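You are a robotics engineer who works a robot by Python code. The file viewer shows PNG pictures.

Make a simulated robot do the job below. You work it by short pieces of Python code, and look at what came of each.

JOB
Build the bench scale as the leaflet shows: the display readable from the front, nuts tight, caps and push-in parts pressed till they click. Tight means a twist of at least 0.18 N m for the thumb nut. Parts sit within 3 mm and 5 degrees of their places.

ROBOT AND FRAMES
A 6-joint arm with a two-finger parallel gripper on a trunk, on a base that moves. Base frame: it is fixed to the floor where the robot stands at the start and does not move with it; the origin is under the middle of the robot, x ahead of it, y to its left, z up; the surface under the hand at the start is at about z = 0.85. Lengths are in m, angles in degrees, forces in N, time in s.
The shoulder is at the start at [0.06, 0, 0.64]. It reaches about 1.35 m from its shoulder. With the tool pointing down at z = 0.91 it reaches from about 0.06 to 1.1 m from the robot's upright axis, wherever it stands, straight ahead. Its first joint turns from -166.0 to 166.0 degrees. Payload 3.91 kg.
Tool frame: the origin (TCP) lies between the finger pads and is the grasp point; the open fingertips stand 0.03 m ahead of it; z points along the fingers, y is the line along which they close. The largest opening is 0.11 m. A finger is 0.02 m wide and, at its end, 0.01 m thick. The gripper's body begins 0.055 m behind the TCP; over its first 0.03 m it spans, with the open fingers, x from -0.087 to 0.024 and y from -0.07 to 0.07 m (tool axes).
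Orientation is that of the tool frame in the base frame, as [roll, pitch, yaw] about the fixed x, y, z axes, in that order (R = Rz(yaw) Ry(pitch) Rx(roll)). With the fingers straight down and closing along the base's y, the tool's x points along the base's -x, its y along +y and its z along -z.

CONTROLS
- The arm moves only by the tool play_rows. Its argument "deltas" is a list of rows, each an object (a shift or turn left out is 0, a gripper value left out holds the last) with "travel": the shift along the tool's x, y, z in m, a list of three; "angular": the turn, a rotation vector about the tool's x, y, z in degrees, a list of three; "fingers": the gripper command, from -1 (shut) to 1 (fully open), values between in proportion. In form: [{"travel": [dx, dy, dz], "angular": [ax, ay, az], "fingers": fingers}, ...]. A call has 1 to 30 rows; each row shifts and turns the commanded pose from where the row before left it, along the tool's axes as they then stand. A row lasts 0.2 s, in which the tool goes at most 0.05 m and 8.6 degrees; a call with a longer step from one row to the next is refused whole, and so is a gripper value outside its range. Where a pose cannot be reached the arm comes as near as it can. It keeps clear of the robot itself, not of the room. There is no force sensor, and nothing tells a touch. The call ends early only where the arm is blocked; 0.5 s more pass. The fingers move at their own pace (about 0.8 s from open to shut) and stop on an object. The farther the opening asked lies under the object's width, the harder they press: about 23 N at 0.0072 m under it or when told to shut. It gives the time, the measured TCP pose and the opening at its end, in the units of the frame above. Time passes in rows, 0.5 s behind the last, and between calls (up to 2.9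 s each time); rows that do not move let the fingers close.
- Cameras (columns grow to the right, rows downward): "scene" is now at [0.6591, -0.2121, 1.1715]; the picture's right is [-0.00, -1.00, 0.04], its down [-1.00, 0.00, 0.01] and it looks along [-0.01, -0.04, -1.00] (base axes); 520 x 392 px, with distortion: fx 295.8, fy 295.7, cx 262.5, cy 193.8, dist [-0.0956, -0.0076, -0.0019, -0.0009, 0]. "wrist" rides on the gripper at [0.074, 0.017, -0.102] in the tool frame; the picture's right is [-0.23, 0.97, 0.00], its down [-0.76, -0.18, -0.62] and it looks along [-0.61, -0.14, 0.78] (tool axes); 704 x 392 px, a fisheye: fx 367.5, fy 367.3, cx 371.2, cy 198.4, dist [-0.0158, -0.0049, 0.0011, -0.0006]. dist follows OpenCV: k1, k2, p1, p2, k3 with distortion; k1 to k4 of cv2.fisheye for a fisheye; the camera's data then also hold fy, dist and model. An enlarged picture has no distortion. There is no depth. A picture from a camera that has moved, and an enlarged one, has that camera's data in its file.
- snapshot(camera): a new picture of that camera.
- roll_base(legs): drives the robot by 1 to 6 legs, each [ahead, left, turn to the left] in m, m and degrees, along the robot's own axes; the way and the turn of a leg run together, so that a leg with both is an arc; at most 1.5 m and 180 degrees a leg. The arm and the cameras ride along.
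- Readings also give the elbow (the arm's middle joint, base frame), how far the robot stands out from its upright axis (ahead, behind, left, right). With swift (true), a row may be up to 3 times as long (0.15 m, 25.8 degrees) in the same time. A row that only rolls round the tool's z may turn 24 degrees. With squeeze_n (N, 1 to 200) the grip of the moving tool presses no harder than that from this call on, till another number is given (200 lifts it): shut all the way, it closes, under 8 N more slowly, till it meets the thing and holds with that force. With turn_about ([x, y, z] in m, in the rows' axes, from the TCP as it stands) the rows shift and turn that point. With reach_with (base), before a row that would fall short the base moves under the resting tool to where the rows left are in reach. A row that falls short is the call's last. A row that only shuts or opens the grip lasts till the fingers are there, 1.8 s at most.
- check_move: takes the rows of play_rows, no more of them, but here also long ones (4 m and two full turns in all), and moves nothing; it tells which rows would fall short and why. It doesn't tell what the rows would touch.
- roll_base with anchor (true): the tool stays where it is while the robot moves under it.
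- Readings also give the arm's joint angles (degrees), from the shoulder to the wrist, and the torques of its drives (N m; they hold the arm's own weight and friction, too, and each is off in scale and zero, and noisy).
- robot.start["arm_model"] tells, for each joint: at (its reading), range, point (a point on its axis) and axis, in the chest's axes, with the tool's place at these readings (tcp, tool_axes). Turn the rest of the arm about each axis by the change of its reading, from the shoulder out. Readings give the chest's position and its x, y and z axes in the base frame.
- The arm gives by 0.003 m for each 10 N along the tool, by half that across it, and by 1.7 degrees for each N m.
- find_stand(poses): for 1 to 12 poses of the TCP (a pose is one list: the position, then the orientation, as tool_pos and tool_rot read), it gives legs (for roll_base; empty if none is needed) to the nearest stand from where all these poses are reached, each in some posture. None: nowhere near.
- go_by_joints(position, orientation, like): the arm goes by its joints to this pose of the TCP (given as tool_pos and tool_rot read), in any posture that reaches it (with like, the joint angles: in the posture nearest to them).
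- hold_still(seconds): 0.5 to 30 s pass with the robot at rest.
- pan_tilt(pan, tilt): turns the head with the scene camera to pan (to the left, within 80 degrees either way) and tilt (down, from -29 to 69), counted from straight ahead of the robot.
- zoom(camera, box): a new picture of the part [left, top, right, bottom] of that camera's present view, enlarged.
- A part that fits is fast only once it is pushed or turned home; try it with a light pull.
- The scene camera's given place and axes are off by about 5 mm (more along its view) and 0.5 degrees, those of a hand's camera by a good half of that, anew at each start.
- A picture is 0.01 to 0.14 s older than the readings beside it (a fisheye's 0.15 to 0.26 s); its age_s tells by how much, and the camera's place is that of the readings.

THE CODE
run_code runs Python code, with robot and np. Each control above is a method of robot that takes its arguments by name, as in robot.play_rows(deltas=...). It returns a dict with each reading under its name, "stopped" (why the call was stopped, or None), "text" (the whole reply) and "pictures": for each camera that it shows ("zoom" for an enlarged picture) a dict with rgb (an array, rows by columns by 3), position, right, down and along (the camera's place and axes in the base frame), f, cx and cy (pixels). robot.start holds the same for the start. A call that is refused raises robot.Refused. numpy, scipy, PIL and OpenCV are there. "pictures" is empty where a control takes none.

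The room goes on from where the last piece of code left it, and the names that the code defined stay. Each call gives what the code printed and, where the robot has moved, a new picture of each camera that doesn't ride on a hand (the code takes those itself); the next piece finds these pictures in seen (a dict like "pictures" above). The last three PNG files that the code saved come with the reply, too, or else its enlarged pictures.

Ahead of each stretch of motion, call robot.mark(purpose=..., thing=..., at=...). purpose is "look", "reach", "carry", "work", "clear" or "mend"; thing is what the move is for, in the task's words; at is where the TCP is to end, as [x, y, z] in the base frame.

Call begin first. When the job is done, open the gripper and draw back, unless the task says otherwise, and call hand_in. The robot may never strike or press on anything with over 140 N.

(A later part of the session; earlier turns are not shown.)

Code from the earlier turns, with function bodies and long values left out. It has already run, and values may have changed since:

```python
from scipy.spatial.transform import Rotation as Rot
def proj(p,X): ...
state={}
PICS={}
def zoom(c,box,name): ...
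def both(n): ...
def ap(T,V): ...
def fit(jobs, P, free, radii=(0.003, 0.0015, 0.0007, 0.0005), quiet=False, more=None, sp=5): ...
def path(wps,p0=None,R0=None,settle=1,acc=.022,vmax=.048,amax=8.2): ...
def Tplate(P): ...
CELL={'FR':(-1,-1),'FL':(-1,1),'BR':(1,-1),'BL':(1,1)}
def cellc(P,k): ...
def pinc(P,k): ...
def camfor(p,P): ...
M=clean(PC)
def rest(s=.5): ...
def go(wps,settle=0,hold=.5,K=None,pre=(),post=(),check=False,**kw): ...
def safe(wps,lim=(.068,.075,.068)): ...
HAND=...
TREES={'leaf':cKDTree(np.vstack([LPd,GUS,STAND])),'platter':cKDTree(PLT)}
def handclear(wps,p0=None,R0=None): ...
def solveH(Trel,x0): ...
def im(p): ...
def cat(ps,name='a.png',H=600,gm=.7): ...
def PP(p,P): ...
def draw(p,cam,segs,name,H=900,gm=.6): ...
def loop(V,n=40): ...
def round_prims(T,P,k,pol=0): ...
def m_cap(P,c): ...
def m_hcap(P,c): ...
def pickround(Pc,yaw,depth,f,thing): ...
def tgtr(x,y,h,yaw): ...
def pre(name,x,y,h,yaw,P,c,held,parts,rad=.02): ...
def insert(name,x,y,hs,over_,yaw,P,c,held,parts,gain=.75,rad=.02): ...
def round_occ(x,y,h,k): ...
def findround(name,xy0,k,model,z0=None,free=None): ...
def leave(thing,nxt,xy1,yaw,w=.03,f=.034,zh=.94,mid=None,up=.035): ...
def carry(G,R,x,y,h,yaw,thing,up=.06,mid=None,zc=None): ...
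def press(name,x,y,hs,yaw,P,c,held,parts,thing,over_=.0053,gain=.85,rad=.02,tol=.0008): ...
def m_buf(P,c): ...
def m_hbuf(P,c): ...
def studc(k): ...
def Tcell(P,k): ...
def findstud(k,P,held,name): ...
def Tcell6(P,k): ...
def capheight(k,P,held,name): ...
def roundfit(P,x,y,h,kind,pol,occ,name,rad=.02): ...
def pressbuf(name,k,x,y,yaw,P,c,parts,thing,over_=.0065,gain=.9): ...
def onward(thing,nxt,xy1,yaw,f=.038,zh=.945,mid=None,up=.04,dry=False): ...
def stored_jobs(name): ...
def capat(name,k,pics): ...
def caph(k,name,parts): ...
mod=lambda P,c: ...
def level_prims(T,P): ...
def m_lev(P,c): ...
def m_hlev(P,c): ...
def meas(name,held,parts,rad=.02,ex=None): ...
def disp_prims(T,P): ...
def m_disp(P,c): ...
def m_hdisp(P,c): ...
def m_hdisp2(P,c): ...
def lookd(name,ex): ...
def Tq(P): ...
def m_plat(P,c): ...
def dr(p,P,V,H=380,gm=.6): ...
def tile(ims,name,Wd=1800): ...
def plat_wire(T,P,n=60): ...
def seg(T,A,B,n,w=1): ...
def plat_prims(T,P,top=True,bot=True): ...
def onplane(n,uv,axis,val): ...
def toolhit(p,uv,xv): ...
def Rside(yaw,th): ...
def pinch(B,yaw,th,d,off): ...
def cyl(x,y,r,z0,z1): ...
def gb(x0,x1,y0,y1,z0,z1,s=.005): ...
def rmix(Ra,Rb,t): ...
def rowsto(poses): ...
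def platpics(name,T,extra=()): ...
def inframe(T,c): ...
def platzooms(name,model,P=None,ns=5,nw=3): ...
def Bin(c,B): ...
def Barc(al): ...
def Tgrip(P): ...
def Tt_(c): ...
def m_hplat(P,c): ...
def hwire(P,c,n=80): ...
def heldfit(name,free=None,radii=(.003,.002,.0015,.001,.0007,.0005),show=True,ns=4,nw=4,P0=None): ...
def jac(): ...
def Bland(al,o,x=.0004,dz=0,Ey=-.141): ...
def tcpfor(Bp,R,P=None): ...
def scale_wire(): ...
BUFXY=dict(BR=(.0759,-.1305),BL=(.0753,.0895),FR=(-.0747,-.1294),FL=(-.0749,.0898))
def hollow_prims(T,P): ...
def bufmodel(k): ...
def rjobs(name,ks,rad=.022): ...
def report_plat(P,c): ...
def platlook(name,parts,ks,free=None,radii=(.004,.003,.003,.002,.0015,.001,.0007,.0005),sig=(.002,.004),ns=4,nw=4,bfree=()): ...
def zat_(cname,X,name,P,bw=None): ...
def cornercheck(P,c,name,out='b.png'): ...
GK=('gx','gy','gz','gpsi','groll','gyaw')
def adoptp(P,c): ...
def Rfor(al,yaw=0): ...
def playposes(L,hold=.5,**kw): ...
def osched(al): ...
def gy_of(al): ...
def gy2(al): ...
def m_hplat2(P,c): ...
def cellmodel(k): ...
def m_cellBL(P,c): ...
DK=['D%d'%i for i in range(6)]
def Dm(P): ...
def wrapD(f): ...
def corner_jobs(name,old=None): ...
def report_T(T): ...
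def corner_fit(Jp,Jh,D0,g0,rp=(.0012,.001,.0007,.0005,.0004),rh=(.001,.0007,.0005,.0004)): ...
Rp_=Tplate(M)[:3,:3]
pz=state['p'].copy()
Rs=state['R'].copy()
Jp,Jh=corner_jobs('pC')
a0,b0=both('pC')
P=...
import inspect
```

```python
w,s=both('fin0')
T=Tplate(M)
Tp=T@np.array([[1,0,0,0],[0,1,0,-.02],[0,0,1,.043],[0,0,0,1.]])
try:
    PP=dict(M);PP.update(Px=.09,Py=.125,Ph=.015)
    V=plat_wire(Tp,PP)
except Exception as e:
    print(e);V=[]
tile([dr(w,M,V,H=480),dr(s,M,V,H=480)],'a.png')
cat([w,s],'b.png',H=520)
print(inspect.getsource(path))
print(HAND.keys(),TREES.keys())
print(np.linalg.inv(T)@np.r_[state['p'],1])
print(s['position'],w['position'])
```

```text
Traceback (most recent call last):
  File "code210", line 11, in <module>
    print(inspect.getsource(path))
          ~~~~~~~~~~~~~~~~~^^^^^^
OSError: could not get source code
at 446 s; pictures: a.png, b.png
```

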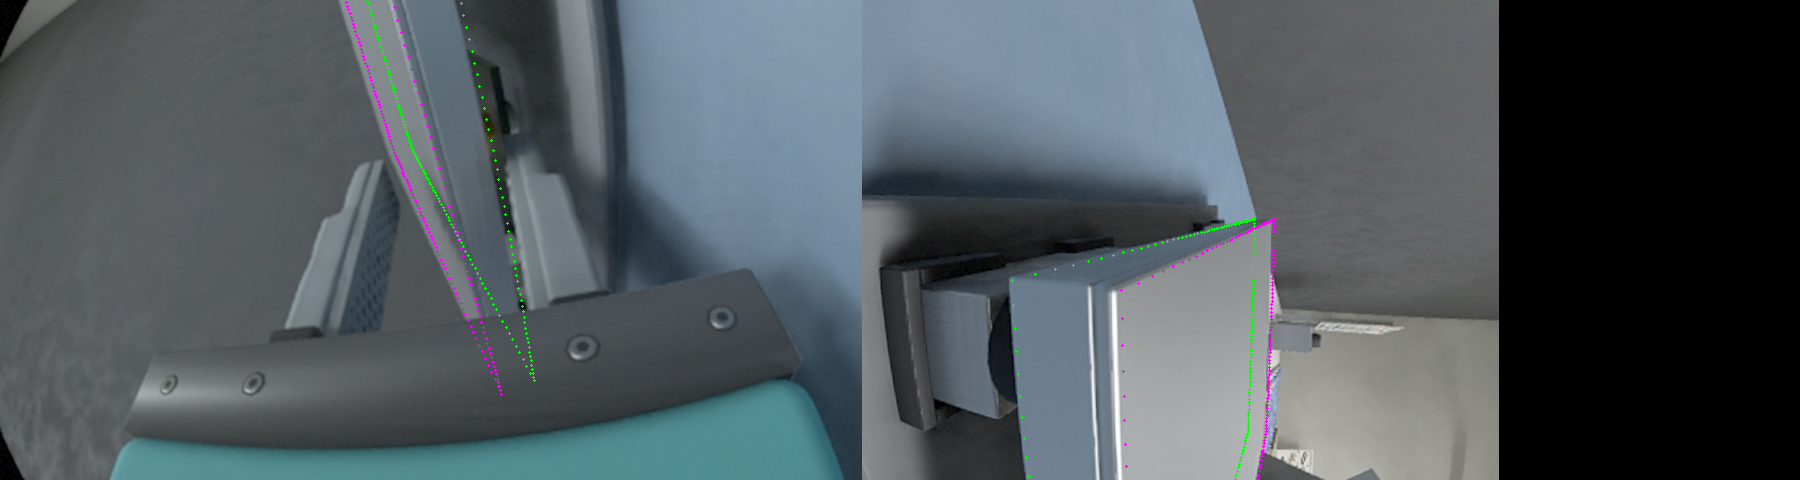

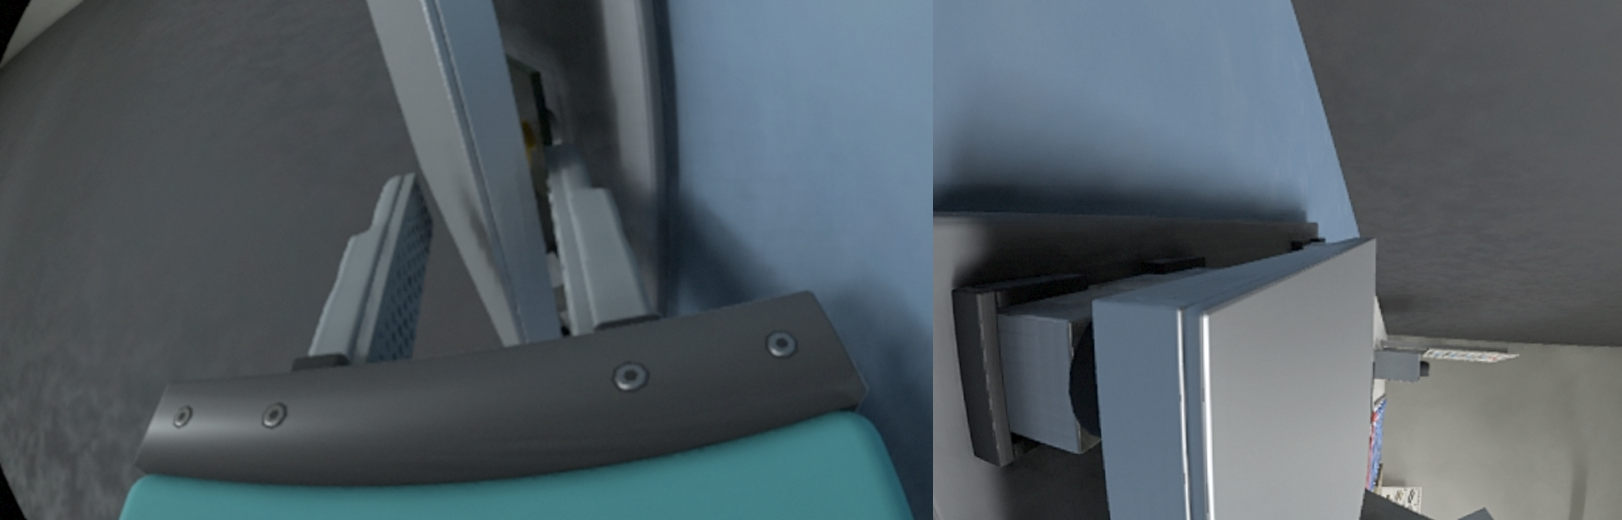

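```python
print(HAND.keys(),TREES.keys())
T=Tplate(M);Ti=np.linalg.inv(T)
print(Ti@np.r_[state['p'],1], Ti@np.r_[s['position'],1], Ti@np.r_[w['position'],1])
Rs=state['R'].copy()
p1=state['p']-Rs[:,2]*.042
p2=ap(T,np.array([[.04,.185,.052]]))[0]
print(p1,p2,Ti@np.r_[p1,1])
wps=[dict(p=p1,v=.01),dict(p=p2,v=.02)]
handclear(wps)
safe(wps)
rows,_,_=path(wps,settle=0)
p,R=state['p'].copy(),state['R'].copy()
for r_ in rows:
    p=p+R@np.array(r_['travel']);R=R@Rot.from_rotvec(r_['angular'],degrees=True).as_matrix();print(np.round((Ti@np.r_[p,1])[:3]*1e3,1),r_.get('fingers'))
print(robot.check_move(deltas=rows)['text'][:300])
```

```text
dict_keys(['body', 'head', 'cam', 'fing', 'wrist']) dict_keys(['leaf', 'platter', 'scale'])
[-0.0015  0.1055  0.0452  1.    ] [0.1004 0.1418 0.0556 1.    ] [-0.0754  0.2105  0.0599  1.    ]
[0.7491 0.0404 0.9174] [0.7879 0.0827 0.9119] [-0.0018  0.1456  0.0575  1.    ]
8 {'body/table': 6, 'body/scale': 68, 'head/table': 34, 'head/scale': 35, 'cam/table': 33, 'fing/table': 18, 'fing/scale': 8, 'wrist/table': 41}
clearance mm [533. 456. 193.]
[ -1.6 114.1  47.8] None
[ -1.6 122.7  50.5] None
[ -1.4 131.4  53. ] None
[  0.3 140.   54.9] None
[  5.  150.1  56. ] None
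[ 17.1 163.4  55. ] None
[ 30.1 175.7  53.3] None
[ 40. 185.  52.] None
every row is in reach
at 446 s; pictures: scene
```

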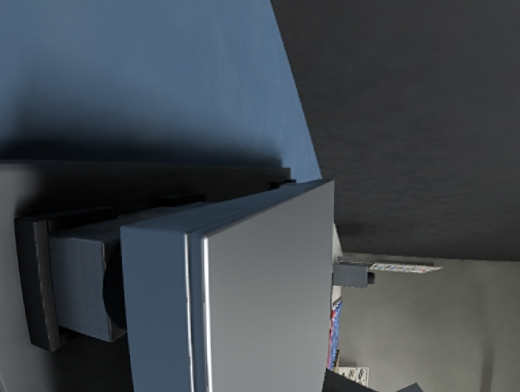

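```python
robot.mark(purpose='clear',thing='platter',at=[float(v) for v in p2])
go(wps,hold=.5)
w,s=both('fin1')
PP=dict(M);PP.update(Px=.09,Py=.125,Ph=.015)
V=plat_wire(Tp,PP)
tile([dr(w,M,V,H=480),dr(s,M,V,H=480)],'a.png')
cat([w,s],'b.png',H=520)
print(Ti@np.r_[s['position'],1], Ti@np.r_[w['position'],1])
```

```text
t 449.0 rows 8 cmd [0.7879 0.0827 0.9119] yaw 5.4 read-cmd mm [0.5 3.1 0.1] deg [ 0.9   0.11 -0.13] w 0.0375 q [-17.4, 8.6, 0.0, 112.2, -68.0, 91.3, 33.0] tq [1.07, -29.31, -0.04, -18.2, -1.25, 0.63, 0.07]
[0.1433 0.2219 0.0628 1.    ] [-0.0333  0.2906  0.0672  1.    ]
at 449 s; pictures: scene, a.png, b.png
```

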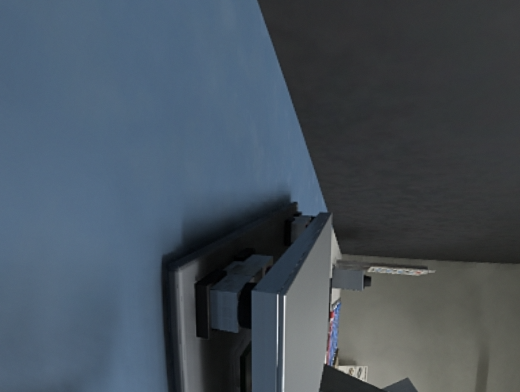

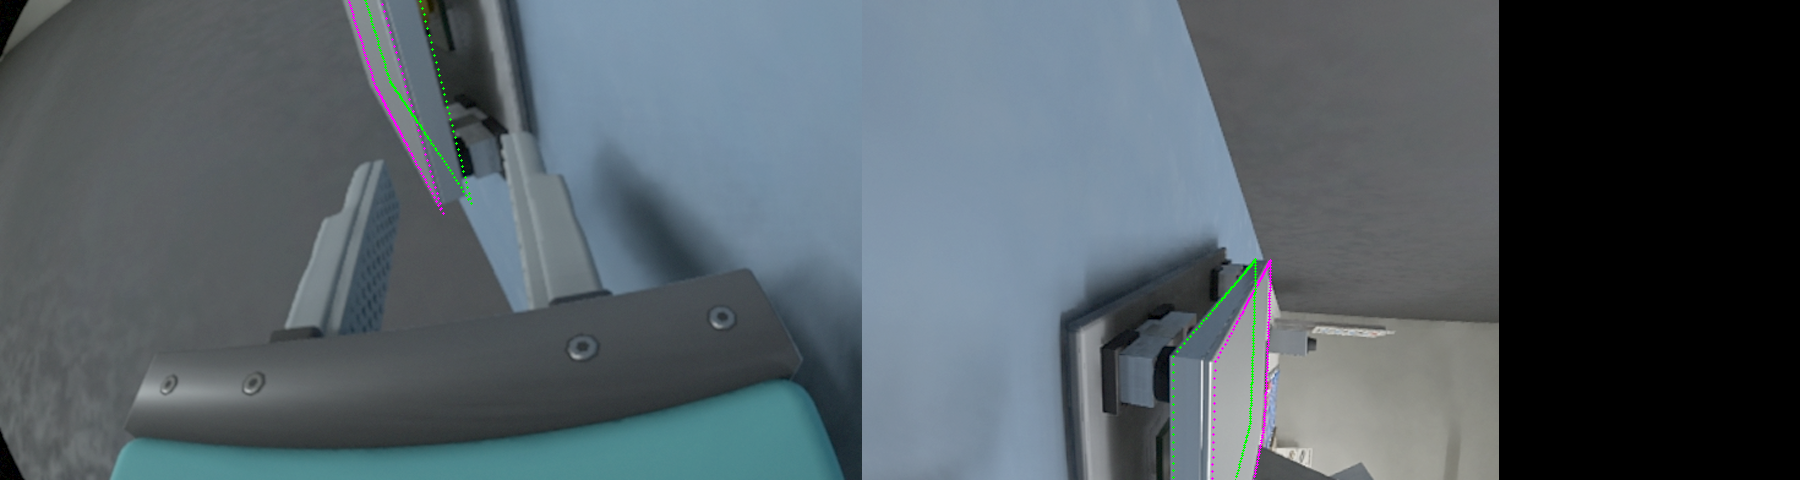

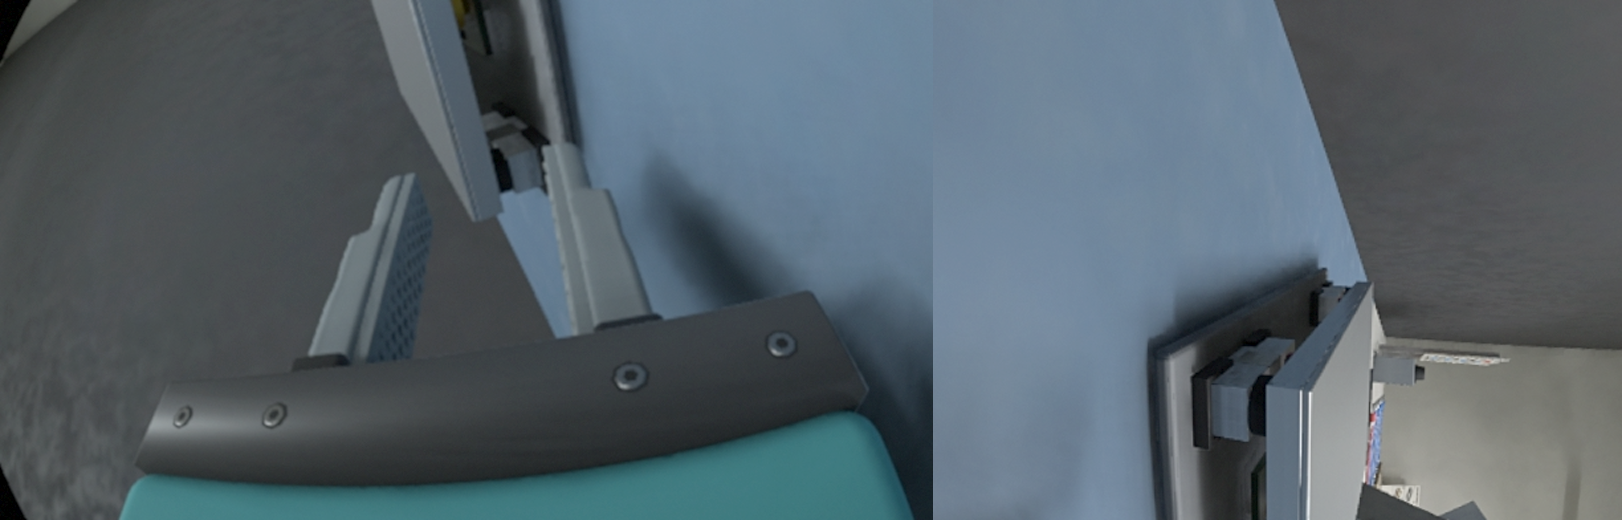

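```python
print(CELL, BUFXY, {k:pinc(M,k) for k in CELL})
def capw(k,z0=.02):
    an=np.linspace(0,2*np.pi,36);c=pinc(M,k);o=[]
    o.append((ap(T,np.c_[c[0]+.008*np.cos(an),c[1]+.008*np.sin(an),0*an+z0]),(255,255,0)))
    return o
zs={}
for k in ['BL','BR']:
    c=pinc(M,k);X=ap(T,np.array([[c[0],c[1],.021]]))[0]
    zs[k]=zat_('scene',X,'finz'+k,M)
cat([zs['BL'],zs['BR']],'a.png',H=660,gm=.55)
tile([dr(zs[k],M,capw(k)+V,H=660,gm=.55) for k in zs],'b.png')
```

```text
{'FR': (-1, -1), 'FL': (-1, 1), 'BR': (1, -1), 'BL': (1, 1)} {'BR': (0.0759, -0.1305), 'BL': (0.0753, 0.0895), 'FR': (-0.0747, -0.1294), 'FL': (-0.0749, 0.0898)} {'FR': (-0.075, -0.092), 'FL': (-0.075, 0.05199999999999999), 'BR': (0.075, -0.092), 'BL': (0.075, 0.05199999999999999)}
at 449 s; pictures: a.png, b.png
```

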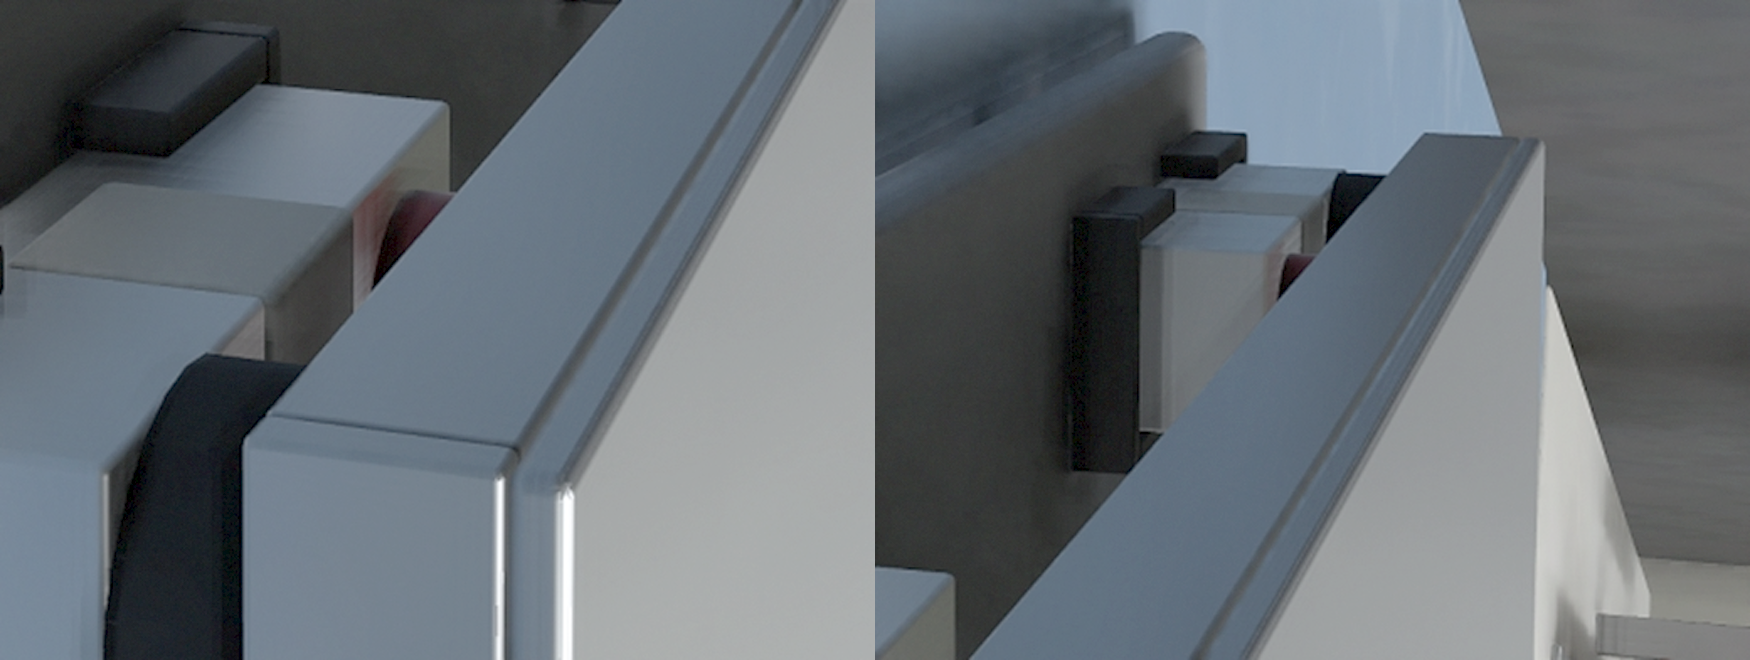

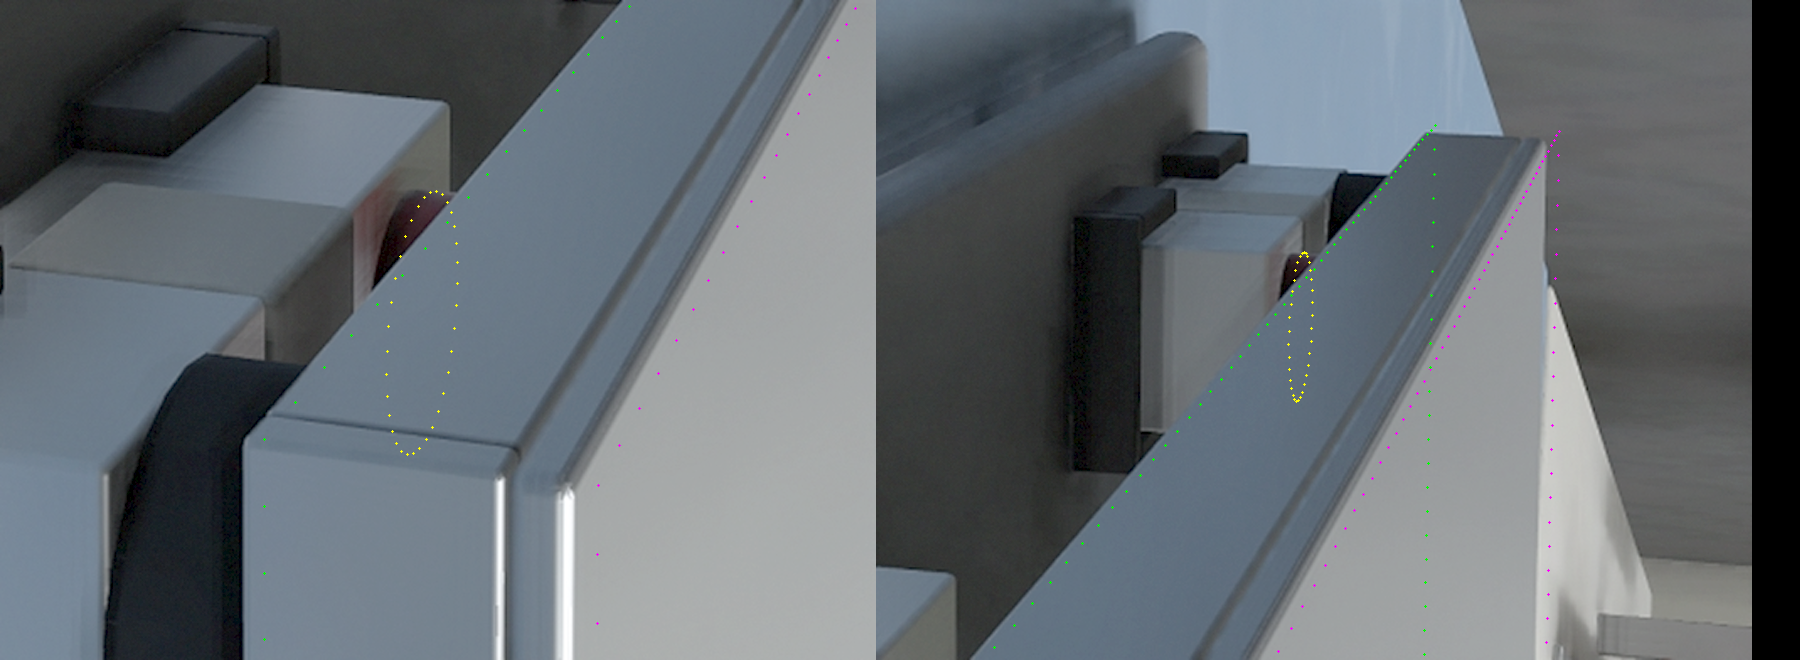

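```python
print({k:(round(float(v),4) if np.isscalar(v) else v) for k,v in M.items()})
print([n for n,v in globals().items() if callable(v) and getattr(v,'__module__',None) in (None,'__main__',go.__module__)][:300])
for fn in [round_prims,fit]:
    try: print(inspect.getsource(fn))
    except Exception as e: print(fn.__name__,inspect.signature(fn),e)
```

```text
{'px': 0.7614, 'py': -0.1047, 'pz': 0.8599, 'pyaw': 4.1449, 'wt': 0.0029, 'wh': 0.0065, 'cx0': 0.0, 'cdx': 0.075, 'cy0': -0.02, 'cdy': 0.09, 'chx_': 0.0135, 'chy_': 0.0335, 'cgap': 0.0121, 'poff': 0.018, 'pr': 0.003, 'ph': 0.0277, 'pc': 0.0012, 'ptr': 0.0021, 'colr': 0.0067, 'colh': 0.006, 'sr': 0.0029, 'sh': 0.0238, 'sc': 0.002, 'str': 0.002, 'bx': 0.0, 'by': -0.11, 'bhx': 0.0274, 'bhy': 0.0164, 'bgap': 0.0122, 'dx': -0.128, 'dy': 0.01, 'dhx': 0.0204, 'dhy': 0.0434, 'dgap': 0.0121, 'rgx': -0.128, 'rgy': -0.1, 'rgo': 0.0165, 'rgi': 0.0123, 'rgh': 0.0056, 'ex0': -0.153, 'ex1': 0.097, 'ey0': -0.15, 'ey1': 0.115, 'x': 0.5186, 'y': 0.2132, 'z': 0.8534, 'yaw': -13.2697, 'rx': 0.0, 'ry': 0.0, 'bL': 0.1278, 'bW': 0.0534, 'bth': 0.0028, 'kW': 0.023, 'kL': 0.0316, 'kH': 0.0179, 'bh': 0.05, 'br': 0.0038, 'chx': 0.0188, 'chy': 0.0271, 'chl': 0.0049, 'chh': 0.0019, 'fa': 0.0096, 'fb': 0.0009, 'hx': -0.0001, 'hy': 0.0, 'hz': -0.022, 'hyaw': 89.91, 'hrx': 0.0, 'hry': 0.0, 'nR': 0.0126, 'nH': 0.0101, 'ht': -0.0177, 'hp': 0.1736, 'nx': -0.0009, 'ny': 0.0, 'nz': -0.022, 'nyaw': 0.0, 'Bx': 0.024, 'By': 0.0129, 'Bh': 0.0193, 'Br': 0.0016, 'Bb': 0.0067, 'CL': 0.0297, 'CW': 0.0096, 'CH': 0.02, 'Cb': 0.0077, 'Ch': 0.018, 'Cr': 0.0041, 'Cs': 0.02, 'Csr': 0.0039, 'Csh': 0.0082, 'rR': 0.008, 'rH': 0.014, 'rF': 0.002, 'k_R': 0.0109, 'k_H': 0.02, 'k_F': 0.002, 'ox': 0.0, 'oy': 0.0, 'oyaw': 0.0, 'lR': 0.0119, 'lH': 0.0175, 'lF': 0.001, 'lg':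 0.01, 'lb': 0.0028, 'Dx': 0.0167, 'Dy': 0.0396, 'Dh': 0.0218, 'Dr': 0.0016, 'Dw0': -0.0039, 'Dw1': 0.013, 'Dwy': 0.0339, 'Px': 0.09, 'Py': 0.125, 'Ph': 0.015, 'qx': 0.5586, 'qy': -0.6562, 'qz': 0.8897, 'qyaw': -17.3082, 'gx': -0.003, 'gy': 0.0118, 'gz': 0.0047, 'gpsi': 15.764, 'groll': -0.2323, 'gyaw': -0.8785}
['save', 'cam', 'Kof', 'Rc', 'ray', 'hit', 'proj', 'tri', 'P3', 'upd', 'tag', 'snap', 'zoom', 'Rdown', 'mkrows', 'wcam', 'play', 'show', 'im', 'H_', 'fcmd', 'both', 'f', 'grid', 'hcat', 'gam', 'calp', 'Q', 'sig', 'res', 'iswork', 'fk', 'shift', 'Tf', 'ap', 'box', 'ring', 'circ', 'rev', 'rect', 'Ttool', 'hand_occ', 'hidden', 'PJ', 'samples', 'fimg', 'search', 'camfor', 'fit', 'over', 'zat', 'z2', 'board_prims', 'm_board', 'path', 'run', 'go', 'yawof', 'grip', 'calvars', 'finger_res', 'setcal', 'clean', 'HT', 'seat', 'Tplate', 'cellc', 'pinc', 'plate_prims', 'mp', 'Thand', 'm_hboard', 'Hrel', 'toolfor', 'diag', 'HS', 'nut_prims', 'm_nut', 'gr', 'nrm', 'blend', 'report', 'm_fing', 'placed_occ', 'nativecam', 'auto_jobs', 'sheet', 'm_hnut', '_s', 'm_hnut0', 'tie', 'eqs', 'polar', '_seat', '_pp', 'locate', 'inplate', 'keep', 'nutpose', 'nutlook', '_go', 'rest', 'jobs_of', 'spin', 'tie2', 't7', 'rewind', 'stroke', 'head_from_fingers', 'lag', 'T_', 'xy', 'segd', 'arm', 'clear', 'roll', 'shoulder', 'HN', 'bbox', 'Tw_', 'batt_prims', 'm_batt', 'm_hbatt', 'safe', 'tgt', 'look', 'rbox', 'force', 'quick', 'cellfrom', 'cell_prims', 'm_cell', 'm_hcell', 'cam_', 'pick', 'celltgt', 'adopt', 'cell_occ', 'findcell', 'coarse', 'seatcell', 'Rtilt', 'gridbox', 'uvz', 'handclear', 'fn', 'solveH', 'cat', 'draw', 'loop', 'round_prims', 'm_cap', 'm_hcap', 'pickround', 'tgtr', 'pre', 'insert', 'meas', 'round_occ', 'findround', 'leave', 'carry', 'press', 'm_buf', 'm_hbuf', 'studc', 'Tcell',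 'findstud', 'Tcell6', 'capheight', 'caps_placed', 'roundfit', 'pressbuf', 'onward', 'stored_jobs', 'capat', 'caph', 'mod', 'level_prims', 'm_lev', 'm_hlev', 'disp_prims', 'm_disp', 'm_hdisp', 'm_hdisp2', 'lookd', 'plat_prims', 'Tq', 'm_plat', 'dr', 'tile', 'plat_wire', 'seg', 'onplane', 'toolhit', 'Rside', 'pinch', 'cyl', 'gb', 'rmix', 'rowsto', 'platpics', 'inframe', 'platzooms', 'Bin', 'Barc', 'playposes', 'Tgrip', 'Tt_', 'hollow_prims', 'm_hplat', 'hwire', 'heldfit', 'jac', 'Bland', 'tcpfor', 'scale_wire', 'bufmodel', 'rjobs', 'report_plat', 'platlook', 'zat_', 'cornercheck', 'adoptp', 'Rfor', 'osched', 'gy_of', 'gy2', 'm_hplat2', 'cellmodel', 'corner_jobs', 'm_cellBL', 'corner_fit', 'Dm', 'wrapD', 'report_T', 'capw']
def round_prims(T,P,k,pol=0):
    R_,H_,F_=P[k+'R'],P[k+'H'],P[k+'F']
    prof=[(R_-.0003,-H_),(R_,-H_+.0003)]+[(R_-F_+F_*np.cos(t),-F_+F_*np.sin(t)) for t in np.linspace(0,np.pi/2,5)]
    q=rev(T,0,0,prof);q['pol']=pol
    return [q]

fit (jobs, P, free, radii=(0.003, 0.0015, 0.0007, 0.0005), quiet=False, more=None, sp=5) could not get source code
at 449 s; pictures: none, as the robot has not moved
```

```python
def cellwire(k,n=40):
    c=cellc(M,k);a,b=M['CW'],M['CL'];o=[]
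    o.append((ap(T,loop([[c[0]+a,c[1]+b,.02],[c[0]+a,c[1]-b,.02],[c[0]-a,c[1]-b,.02],[c[0]-a,c[1]+b,.02]],n)),(0,255,255)))
    for sx in(1,-1):
        for sy in(1,-1):
            o.append((ap(T,np.c_[np.full(15,c[0]+sx*a),np.full(15,c[1]+sy*b),np.linspace(.0065,.02,15)]),(0,255,255)))
    return o
def sh(V,d): return [(W_+Rp_@np.array(d),c) for W_,c in V]
def capw2(k):
    a=capw(k,.02);b=capw(k,.0213);return a+[(b[0][0],(255,0,0))]
print(zs['BL']['rgb'].shape,cellc(M,'BL'),cellc(M,'BR'))
tile([dr(zs[k],M,cellwire(k)+capw2(k),H=660,gm=.5) for k in zs],'b.png')
```

```text
(392, 520, 3) (0.075, 0.06999999999999999) (0.075, -0.11)
at 449 s; pictures: b.png
```

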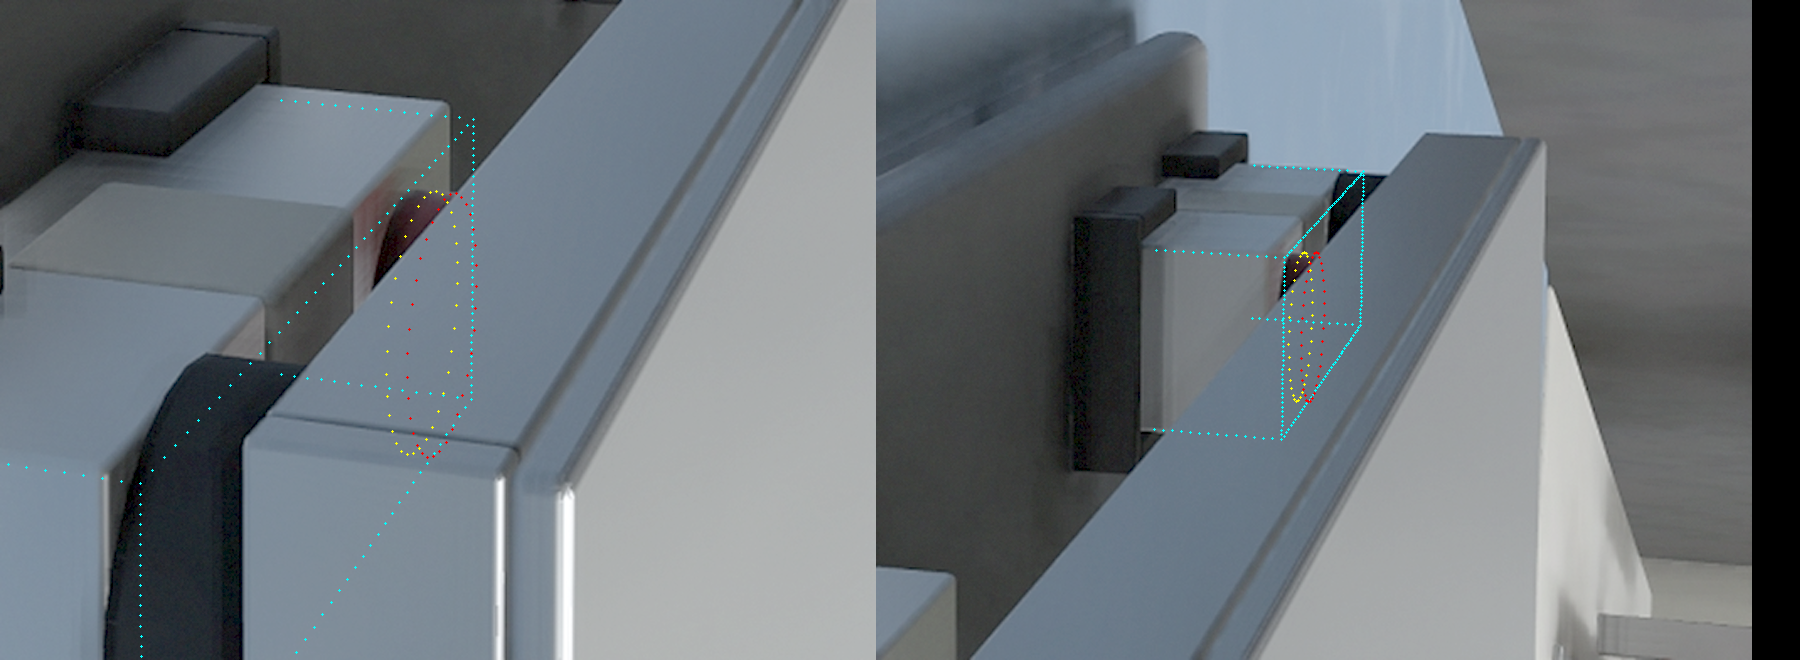

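```python
p3=ap(T,np.array([[-.105,.175,.052]]))[0]
wps=[dict(p=p3,v=.035,f=.06)]
handclear(wps);safe(wps)
rows,_,_=path(wps,settle=0)
print(len(rows),[r_.get('fingers') for r_ in rows])
print(robot.check_move(deltas=rows)['text'][:300])
for k,Vh in HAND.items():
    X=p3+Vh@state['R'].T;print(k,np.round(X[:,2].min()-.85,4),np.round(Vh.min(0),3),np.round(Vh.max(0),3))
```

```text
6 {'body/table': 11, 'head/table': 38, 'cam/table': 38, 'fing/table': 22, 'fing/scale': 42, 'wrist/table': 46}
clearance mm [542. 460. 199.]
6 [0.09090909090909083, 0.09090909090909083, 0.09090909090909083, 0.09090909090909083, 0.09090909090909083, 0.09090909090909083]
every row is in reach
body 0.0114 [-0.03 -0.07 -0.14] [ 0.026  0.07  -0.055]
head 0.0386 [-0.125 -0.03  -0.16 ] [-0.045  0.03  -0.02 ]
cam 0.0382 [ 0.04  -0.015 -0.135] [ 0.1   0.05 -0.08]
fing 0.0223 [-0.01  -0.032 -0.055] [0.01  0.032 0.03 ]
wrist 0.0467 [-0.059 -0.06  -0.265] [ 0.06  0.06 -0.14]
at 449 s; pictures: scene
```

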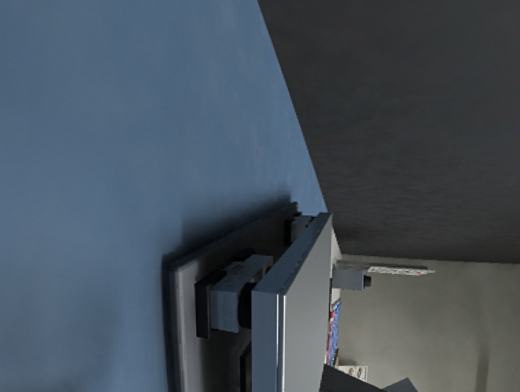

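```python
box_=ap(T,loop([[.1,.14,-.01],[.1,.48,-.01],[-.23,.48,-.01],[-.23,.14,-.01]],40))
c0=ap(T,np.array([[-.1,.28,-.01]]))[0]
L=[]
for n,p in PICS.items():
    try:
        if p['rgb'].shape[1] not in (520,704): continue
        if p['f']>400: continue
        d=c0-np.array(p['position']);cs=d@np.array(p['along'])/np.linalg.norm(d)
        if cs>.78 and p['position'][2]>1.05: L.append((n,round(cs,2)))
    except Exception as e: pass
print(L[:12],L[-12:])
pick_=[L[0][0],L[len(L)//2][0],L[-3][0],L[-2][0],L[-1][0]]
print(pick_)
tile([dr(PICS[n],M,[(box_,(255,255,0))],H=392) for n in pick_],'a.png')
```

```text
[('S2', np.float64(1.0)), ('b0w', np.float64(0.99))] [('S2', np.float64(1.0)), ('b0w', np.float64(0.99))]
Traceback (most recent call last):
  File "code217", line 12, in <module>
    pick_=[L[0][0],L[len(L)//2][0],L[-3][0],L[-2][0],L[-1][0]]
                                   ~^^^^
IndexError: list index out of range
at 449 s; pictures: none, as the robot has not moved
```

```python
print(list(PICS.keys())[:30])
names=['S2','b0w']+[n for n in list(PICS.keys())[:12] if PICS[n]['f']<400 and n not in('S2','b0w')][:3]
tile([dr(PICS[n],M,[(box_,(255,255,0))],H=392) for n in names],'a.png');print(names)
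```

```text
['S0', 'S1', 'S2', 'S3', 'S4', 'W0', 'w0a', 'w0b', 'w0c', 'w0_0', 'w0_1', 'w0_2', 'w0_3', 'w0_4', 'w0_5', 'w0_6', 's4_0', 's4_1', 's4_2', 's4_3', 'W1', 'S5', 'L_225_5', 'L_225_60', 'L_225_115', 'L_225_170', 'L_225_225', 'L_280_5', 'L_280_60', 'L_280_115']
['S2', 'b0w', 'S0', 'S1', 'S3']
at 449 s; pictures: a.png
```

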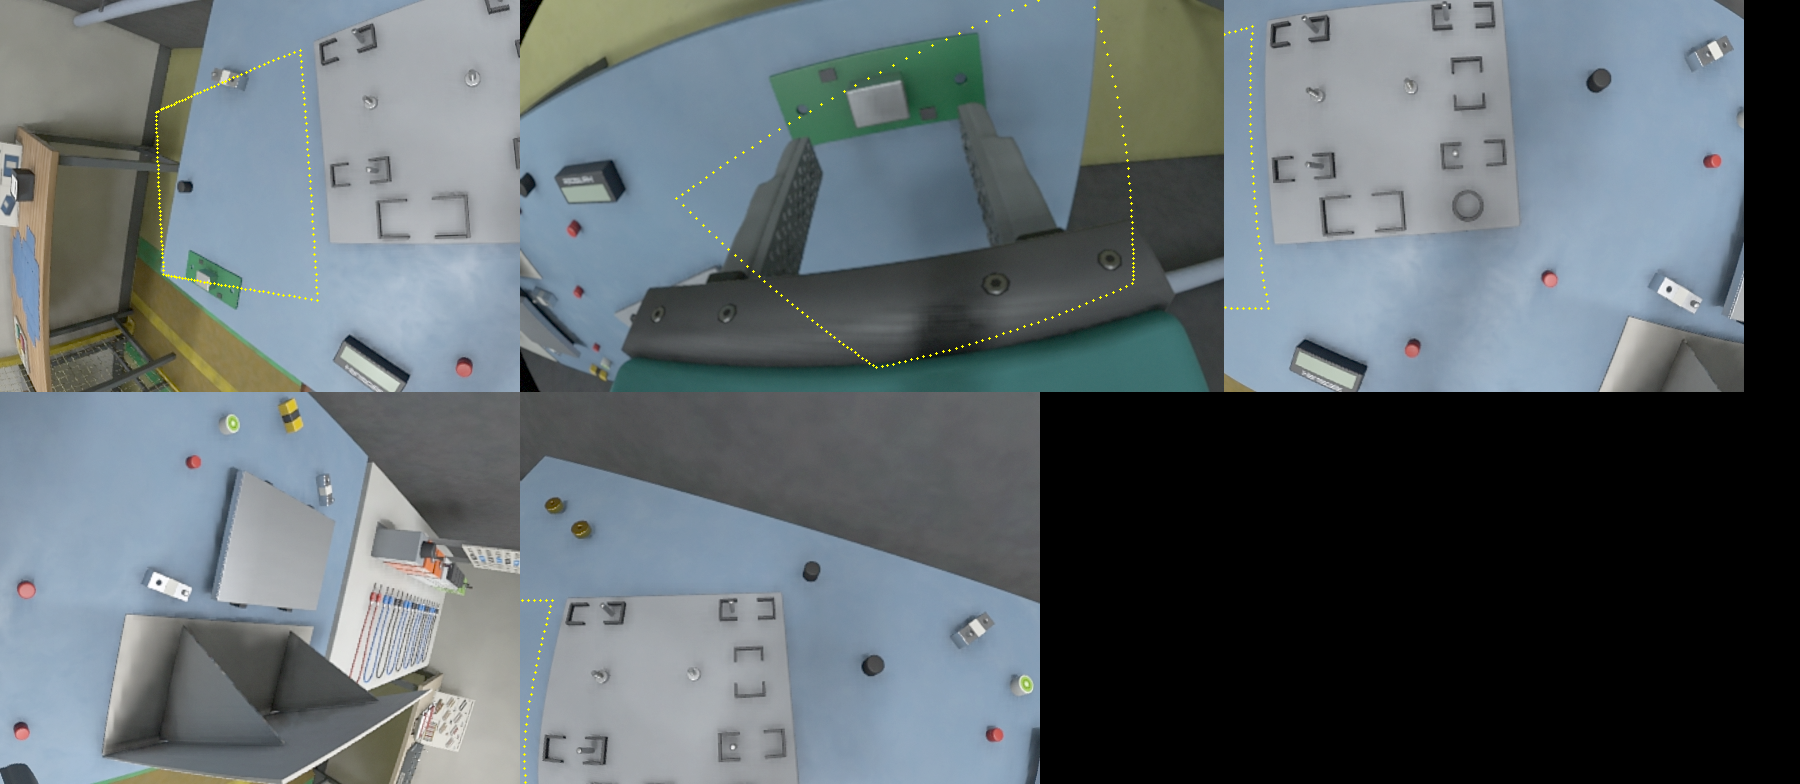

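```python
wps=[dict(p=p3,v=.035)]
robot.mark(purpose='look',thing='front red caps under the platter',at=[float(v) for v in p3])
go(wps,hold=.5)
w,s=both('fin2')
print(Ti@np.r_[s['position'],1], Ti@np.r_[w['position'],1])
for k in ['FL','FR']:
    c=pinc(M,k);X=ap(T,np.array([[c[0],c[1],.021]]))[0]
    zs[k]=zat_('wrist',X,'finz'+k,M,bw=64)
tile([dr(w,M,V,H=480),dr(s,M,V,H=480)],'a.png')
cat([zs['FL'],zs['FR']],'b.png',H=800,gm=.55)
tile([dr(zs[k],M,cellwire(k)+capw2(k)+V,H=800,gm=.5) for k in ['FL','FR']],'c.png')
```

```text
t 451.2 rows 6 cmd [0.644  0.0622 0.9119] yaw 5.4 read-cmd mm [ 1.9  0.9 -0.2] deg [ 0.63  0.08 -0.09] w 0.0375 q [-19.9, -4.4, 0.0, 127.1, -66.5, 92.5, 35.6] tq [0.5, -15.68, -0.01, -18.33, -1.16, 0.76, 0.08]
[-0.0014  0.2104  0.0628  1.    ] [-0.1772  0.2787  0.0676  1.    ]
at 451 s; pictures: scene, a.png, b.png, c.png
```

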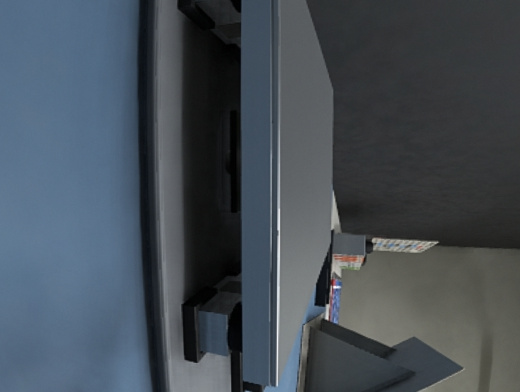

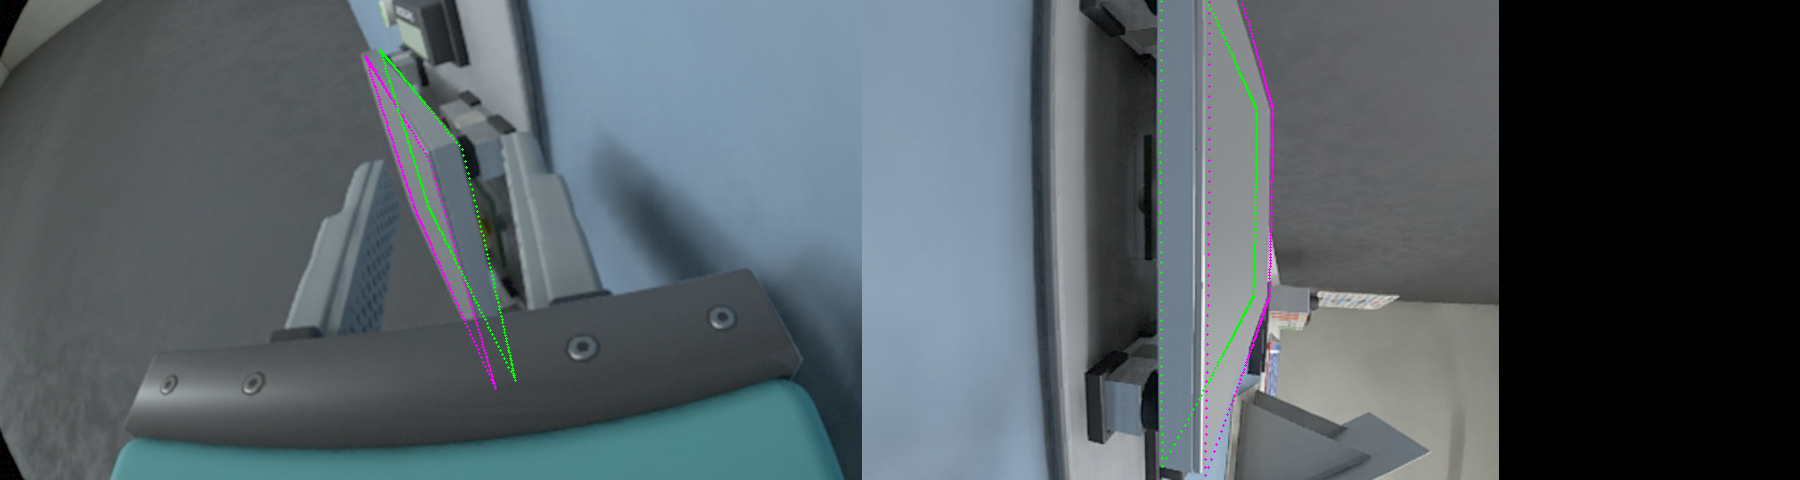

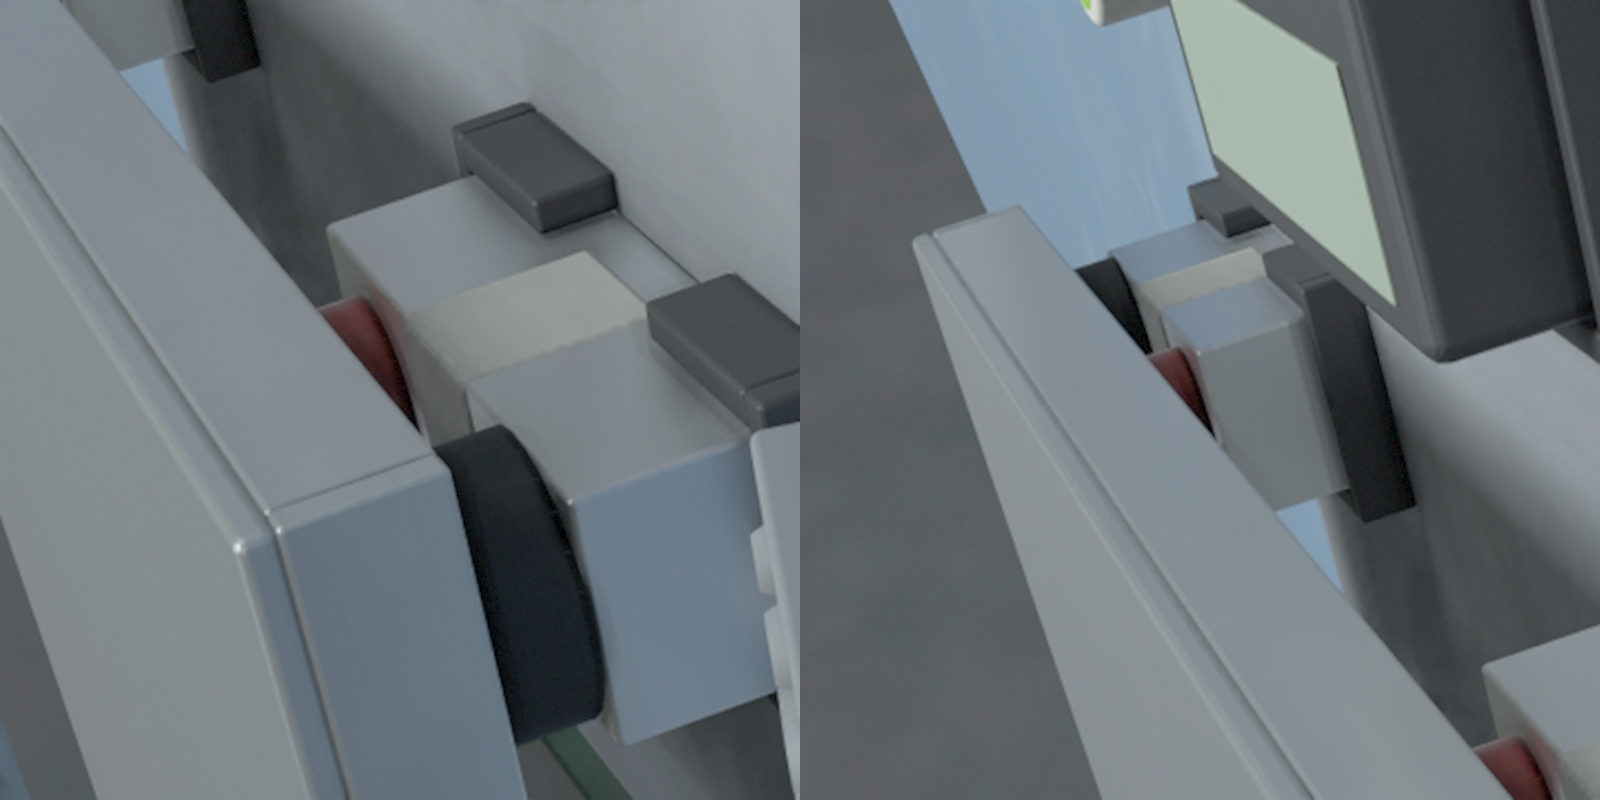

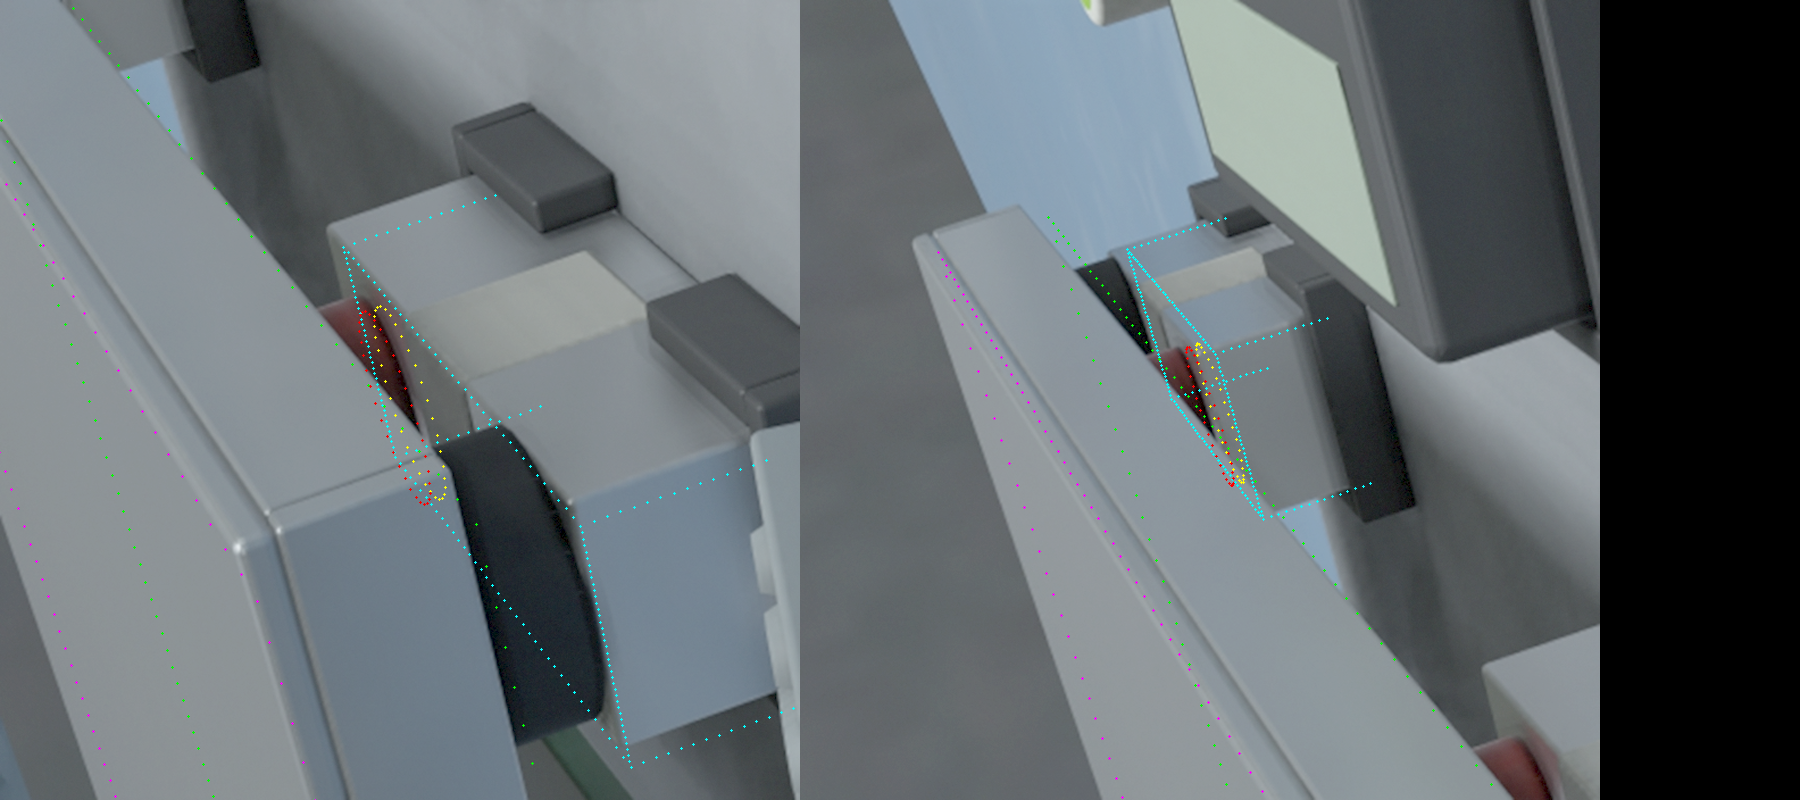

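```python
from scipy.optimize import least_squares
def aligned(k,pairs,Hs,crop,up=3):
    p=zs[k];cm=camfor(p,M);sc=Hs/p['rgb'].shape[0];c=cellc(M,k)
    X=ap(T,np.array([[c[0]+a*M['CW'],c[1]+b*M['CL'],.02] for (a,b),_ in pairs]));U=np.array([u for _,u in pairs],float)
    r=least_squares(lambda d:np.r_[(((proj(cm,X+Rp_@(d*1e-3)).reshape(-1,2)+.5)*sc-.5)-U).ravel(),d*np.array([.05,2,.05])],np.zeros(3))
    d=r.x*1e-3;print(k,'cell offset mm',r.x.round(2),'res',r.fun.round(1))
    Vv=sh(cellwire(k)[:1],d)+sh(capw2(k),d)
    x=dr(p,M,Vv,H=Hs*up,gm=.45);x0,y0,x1,y1=[v*up for v in crop];return x[y0:y1,x0:x1]
o=[aligned('FL',[((-1,-1),(328,226)),((-1,1),(570,503))],800,(290,210,440,450)),
   aligned('FR',[((-1,-1),(1110-800,251)),((-1,1),(1198-800,352))],800,(290,230,440,470)),
   aligned('BL',[((1,-1),(450,101)),((1,1),(106,464))],660,(330,80,480,320)),
   aligned('BR',[((1,1),(1278-876,251))],660,(360,140,510,380))]
tile(o,'a.png')
yaw0=M['pyaw']
p4=ap(T,np.array([[-.115,.19,.11]]))[0];p5=ap(T,np.array([[-.13,.2,.26]]))[0]
wps=[dict(p=p4,R=Rside(yaw0,24),v=.03,f=.06),dict(p=p5,R=Rside(yaw0,55),v=.04,f=.11)]
handclear(wps);safe(wps)
rows,_,_=path(wps,settle=0);print(len(rows),[round(r_.get('fingers'),2) for r_ in rows],robot.check_move(deltas=rows)['text'][:200])
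```

```text
FL cell offset mm [-2.26  0.72  0.71] res [ 2.8 -0.1 -2.3 -0.  -0.1  1.4  0. ]
FR cell offset mm [-0.59 -0.07  1.96] res [ 0.8 -1.7 -0.7  1.5 -0.  -0.1  0.1]
BL cell offset mm [ 1.21  0.94 -1.33] res [ 0.2  1.9 -0.1 -1.4  0.1  1.9 -0.1]
BR cell offset mm [ 0.62 -0.   -0.66] res [ 0.  0.  0. -0. -0.]
8 {'body/table': 33, 'head/table': 58, 'cam/table': 60, 'fing/table': 40, 'fing/scale': 56}
clearance mm [529. 460. 241.]
8 [0.09, 0.09, 0.09, 1.0, 1.0, 1.0, 1.0, 1.0] every row is in reach
at 451 s; pictures: scene, a.png
```

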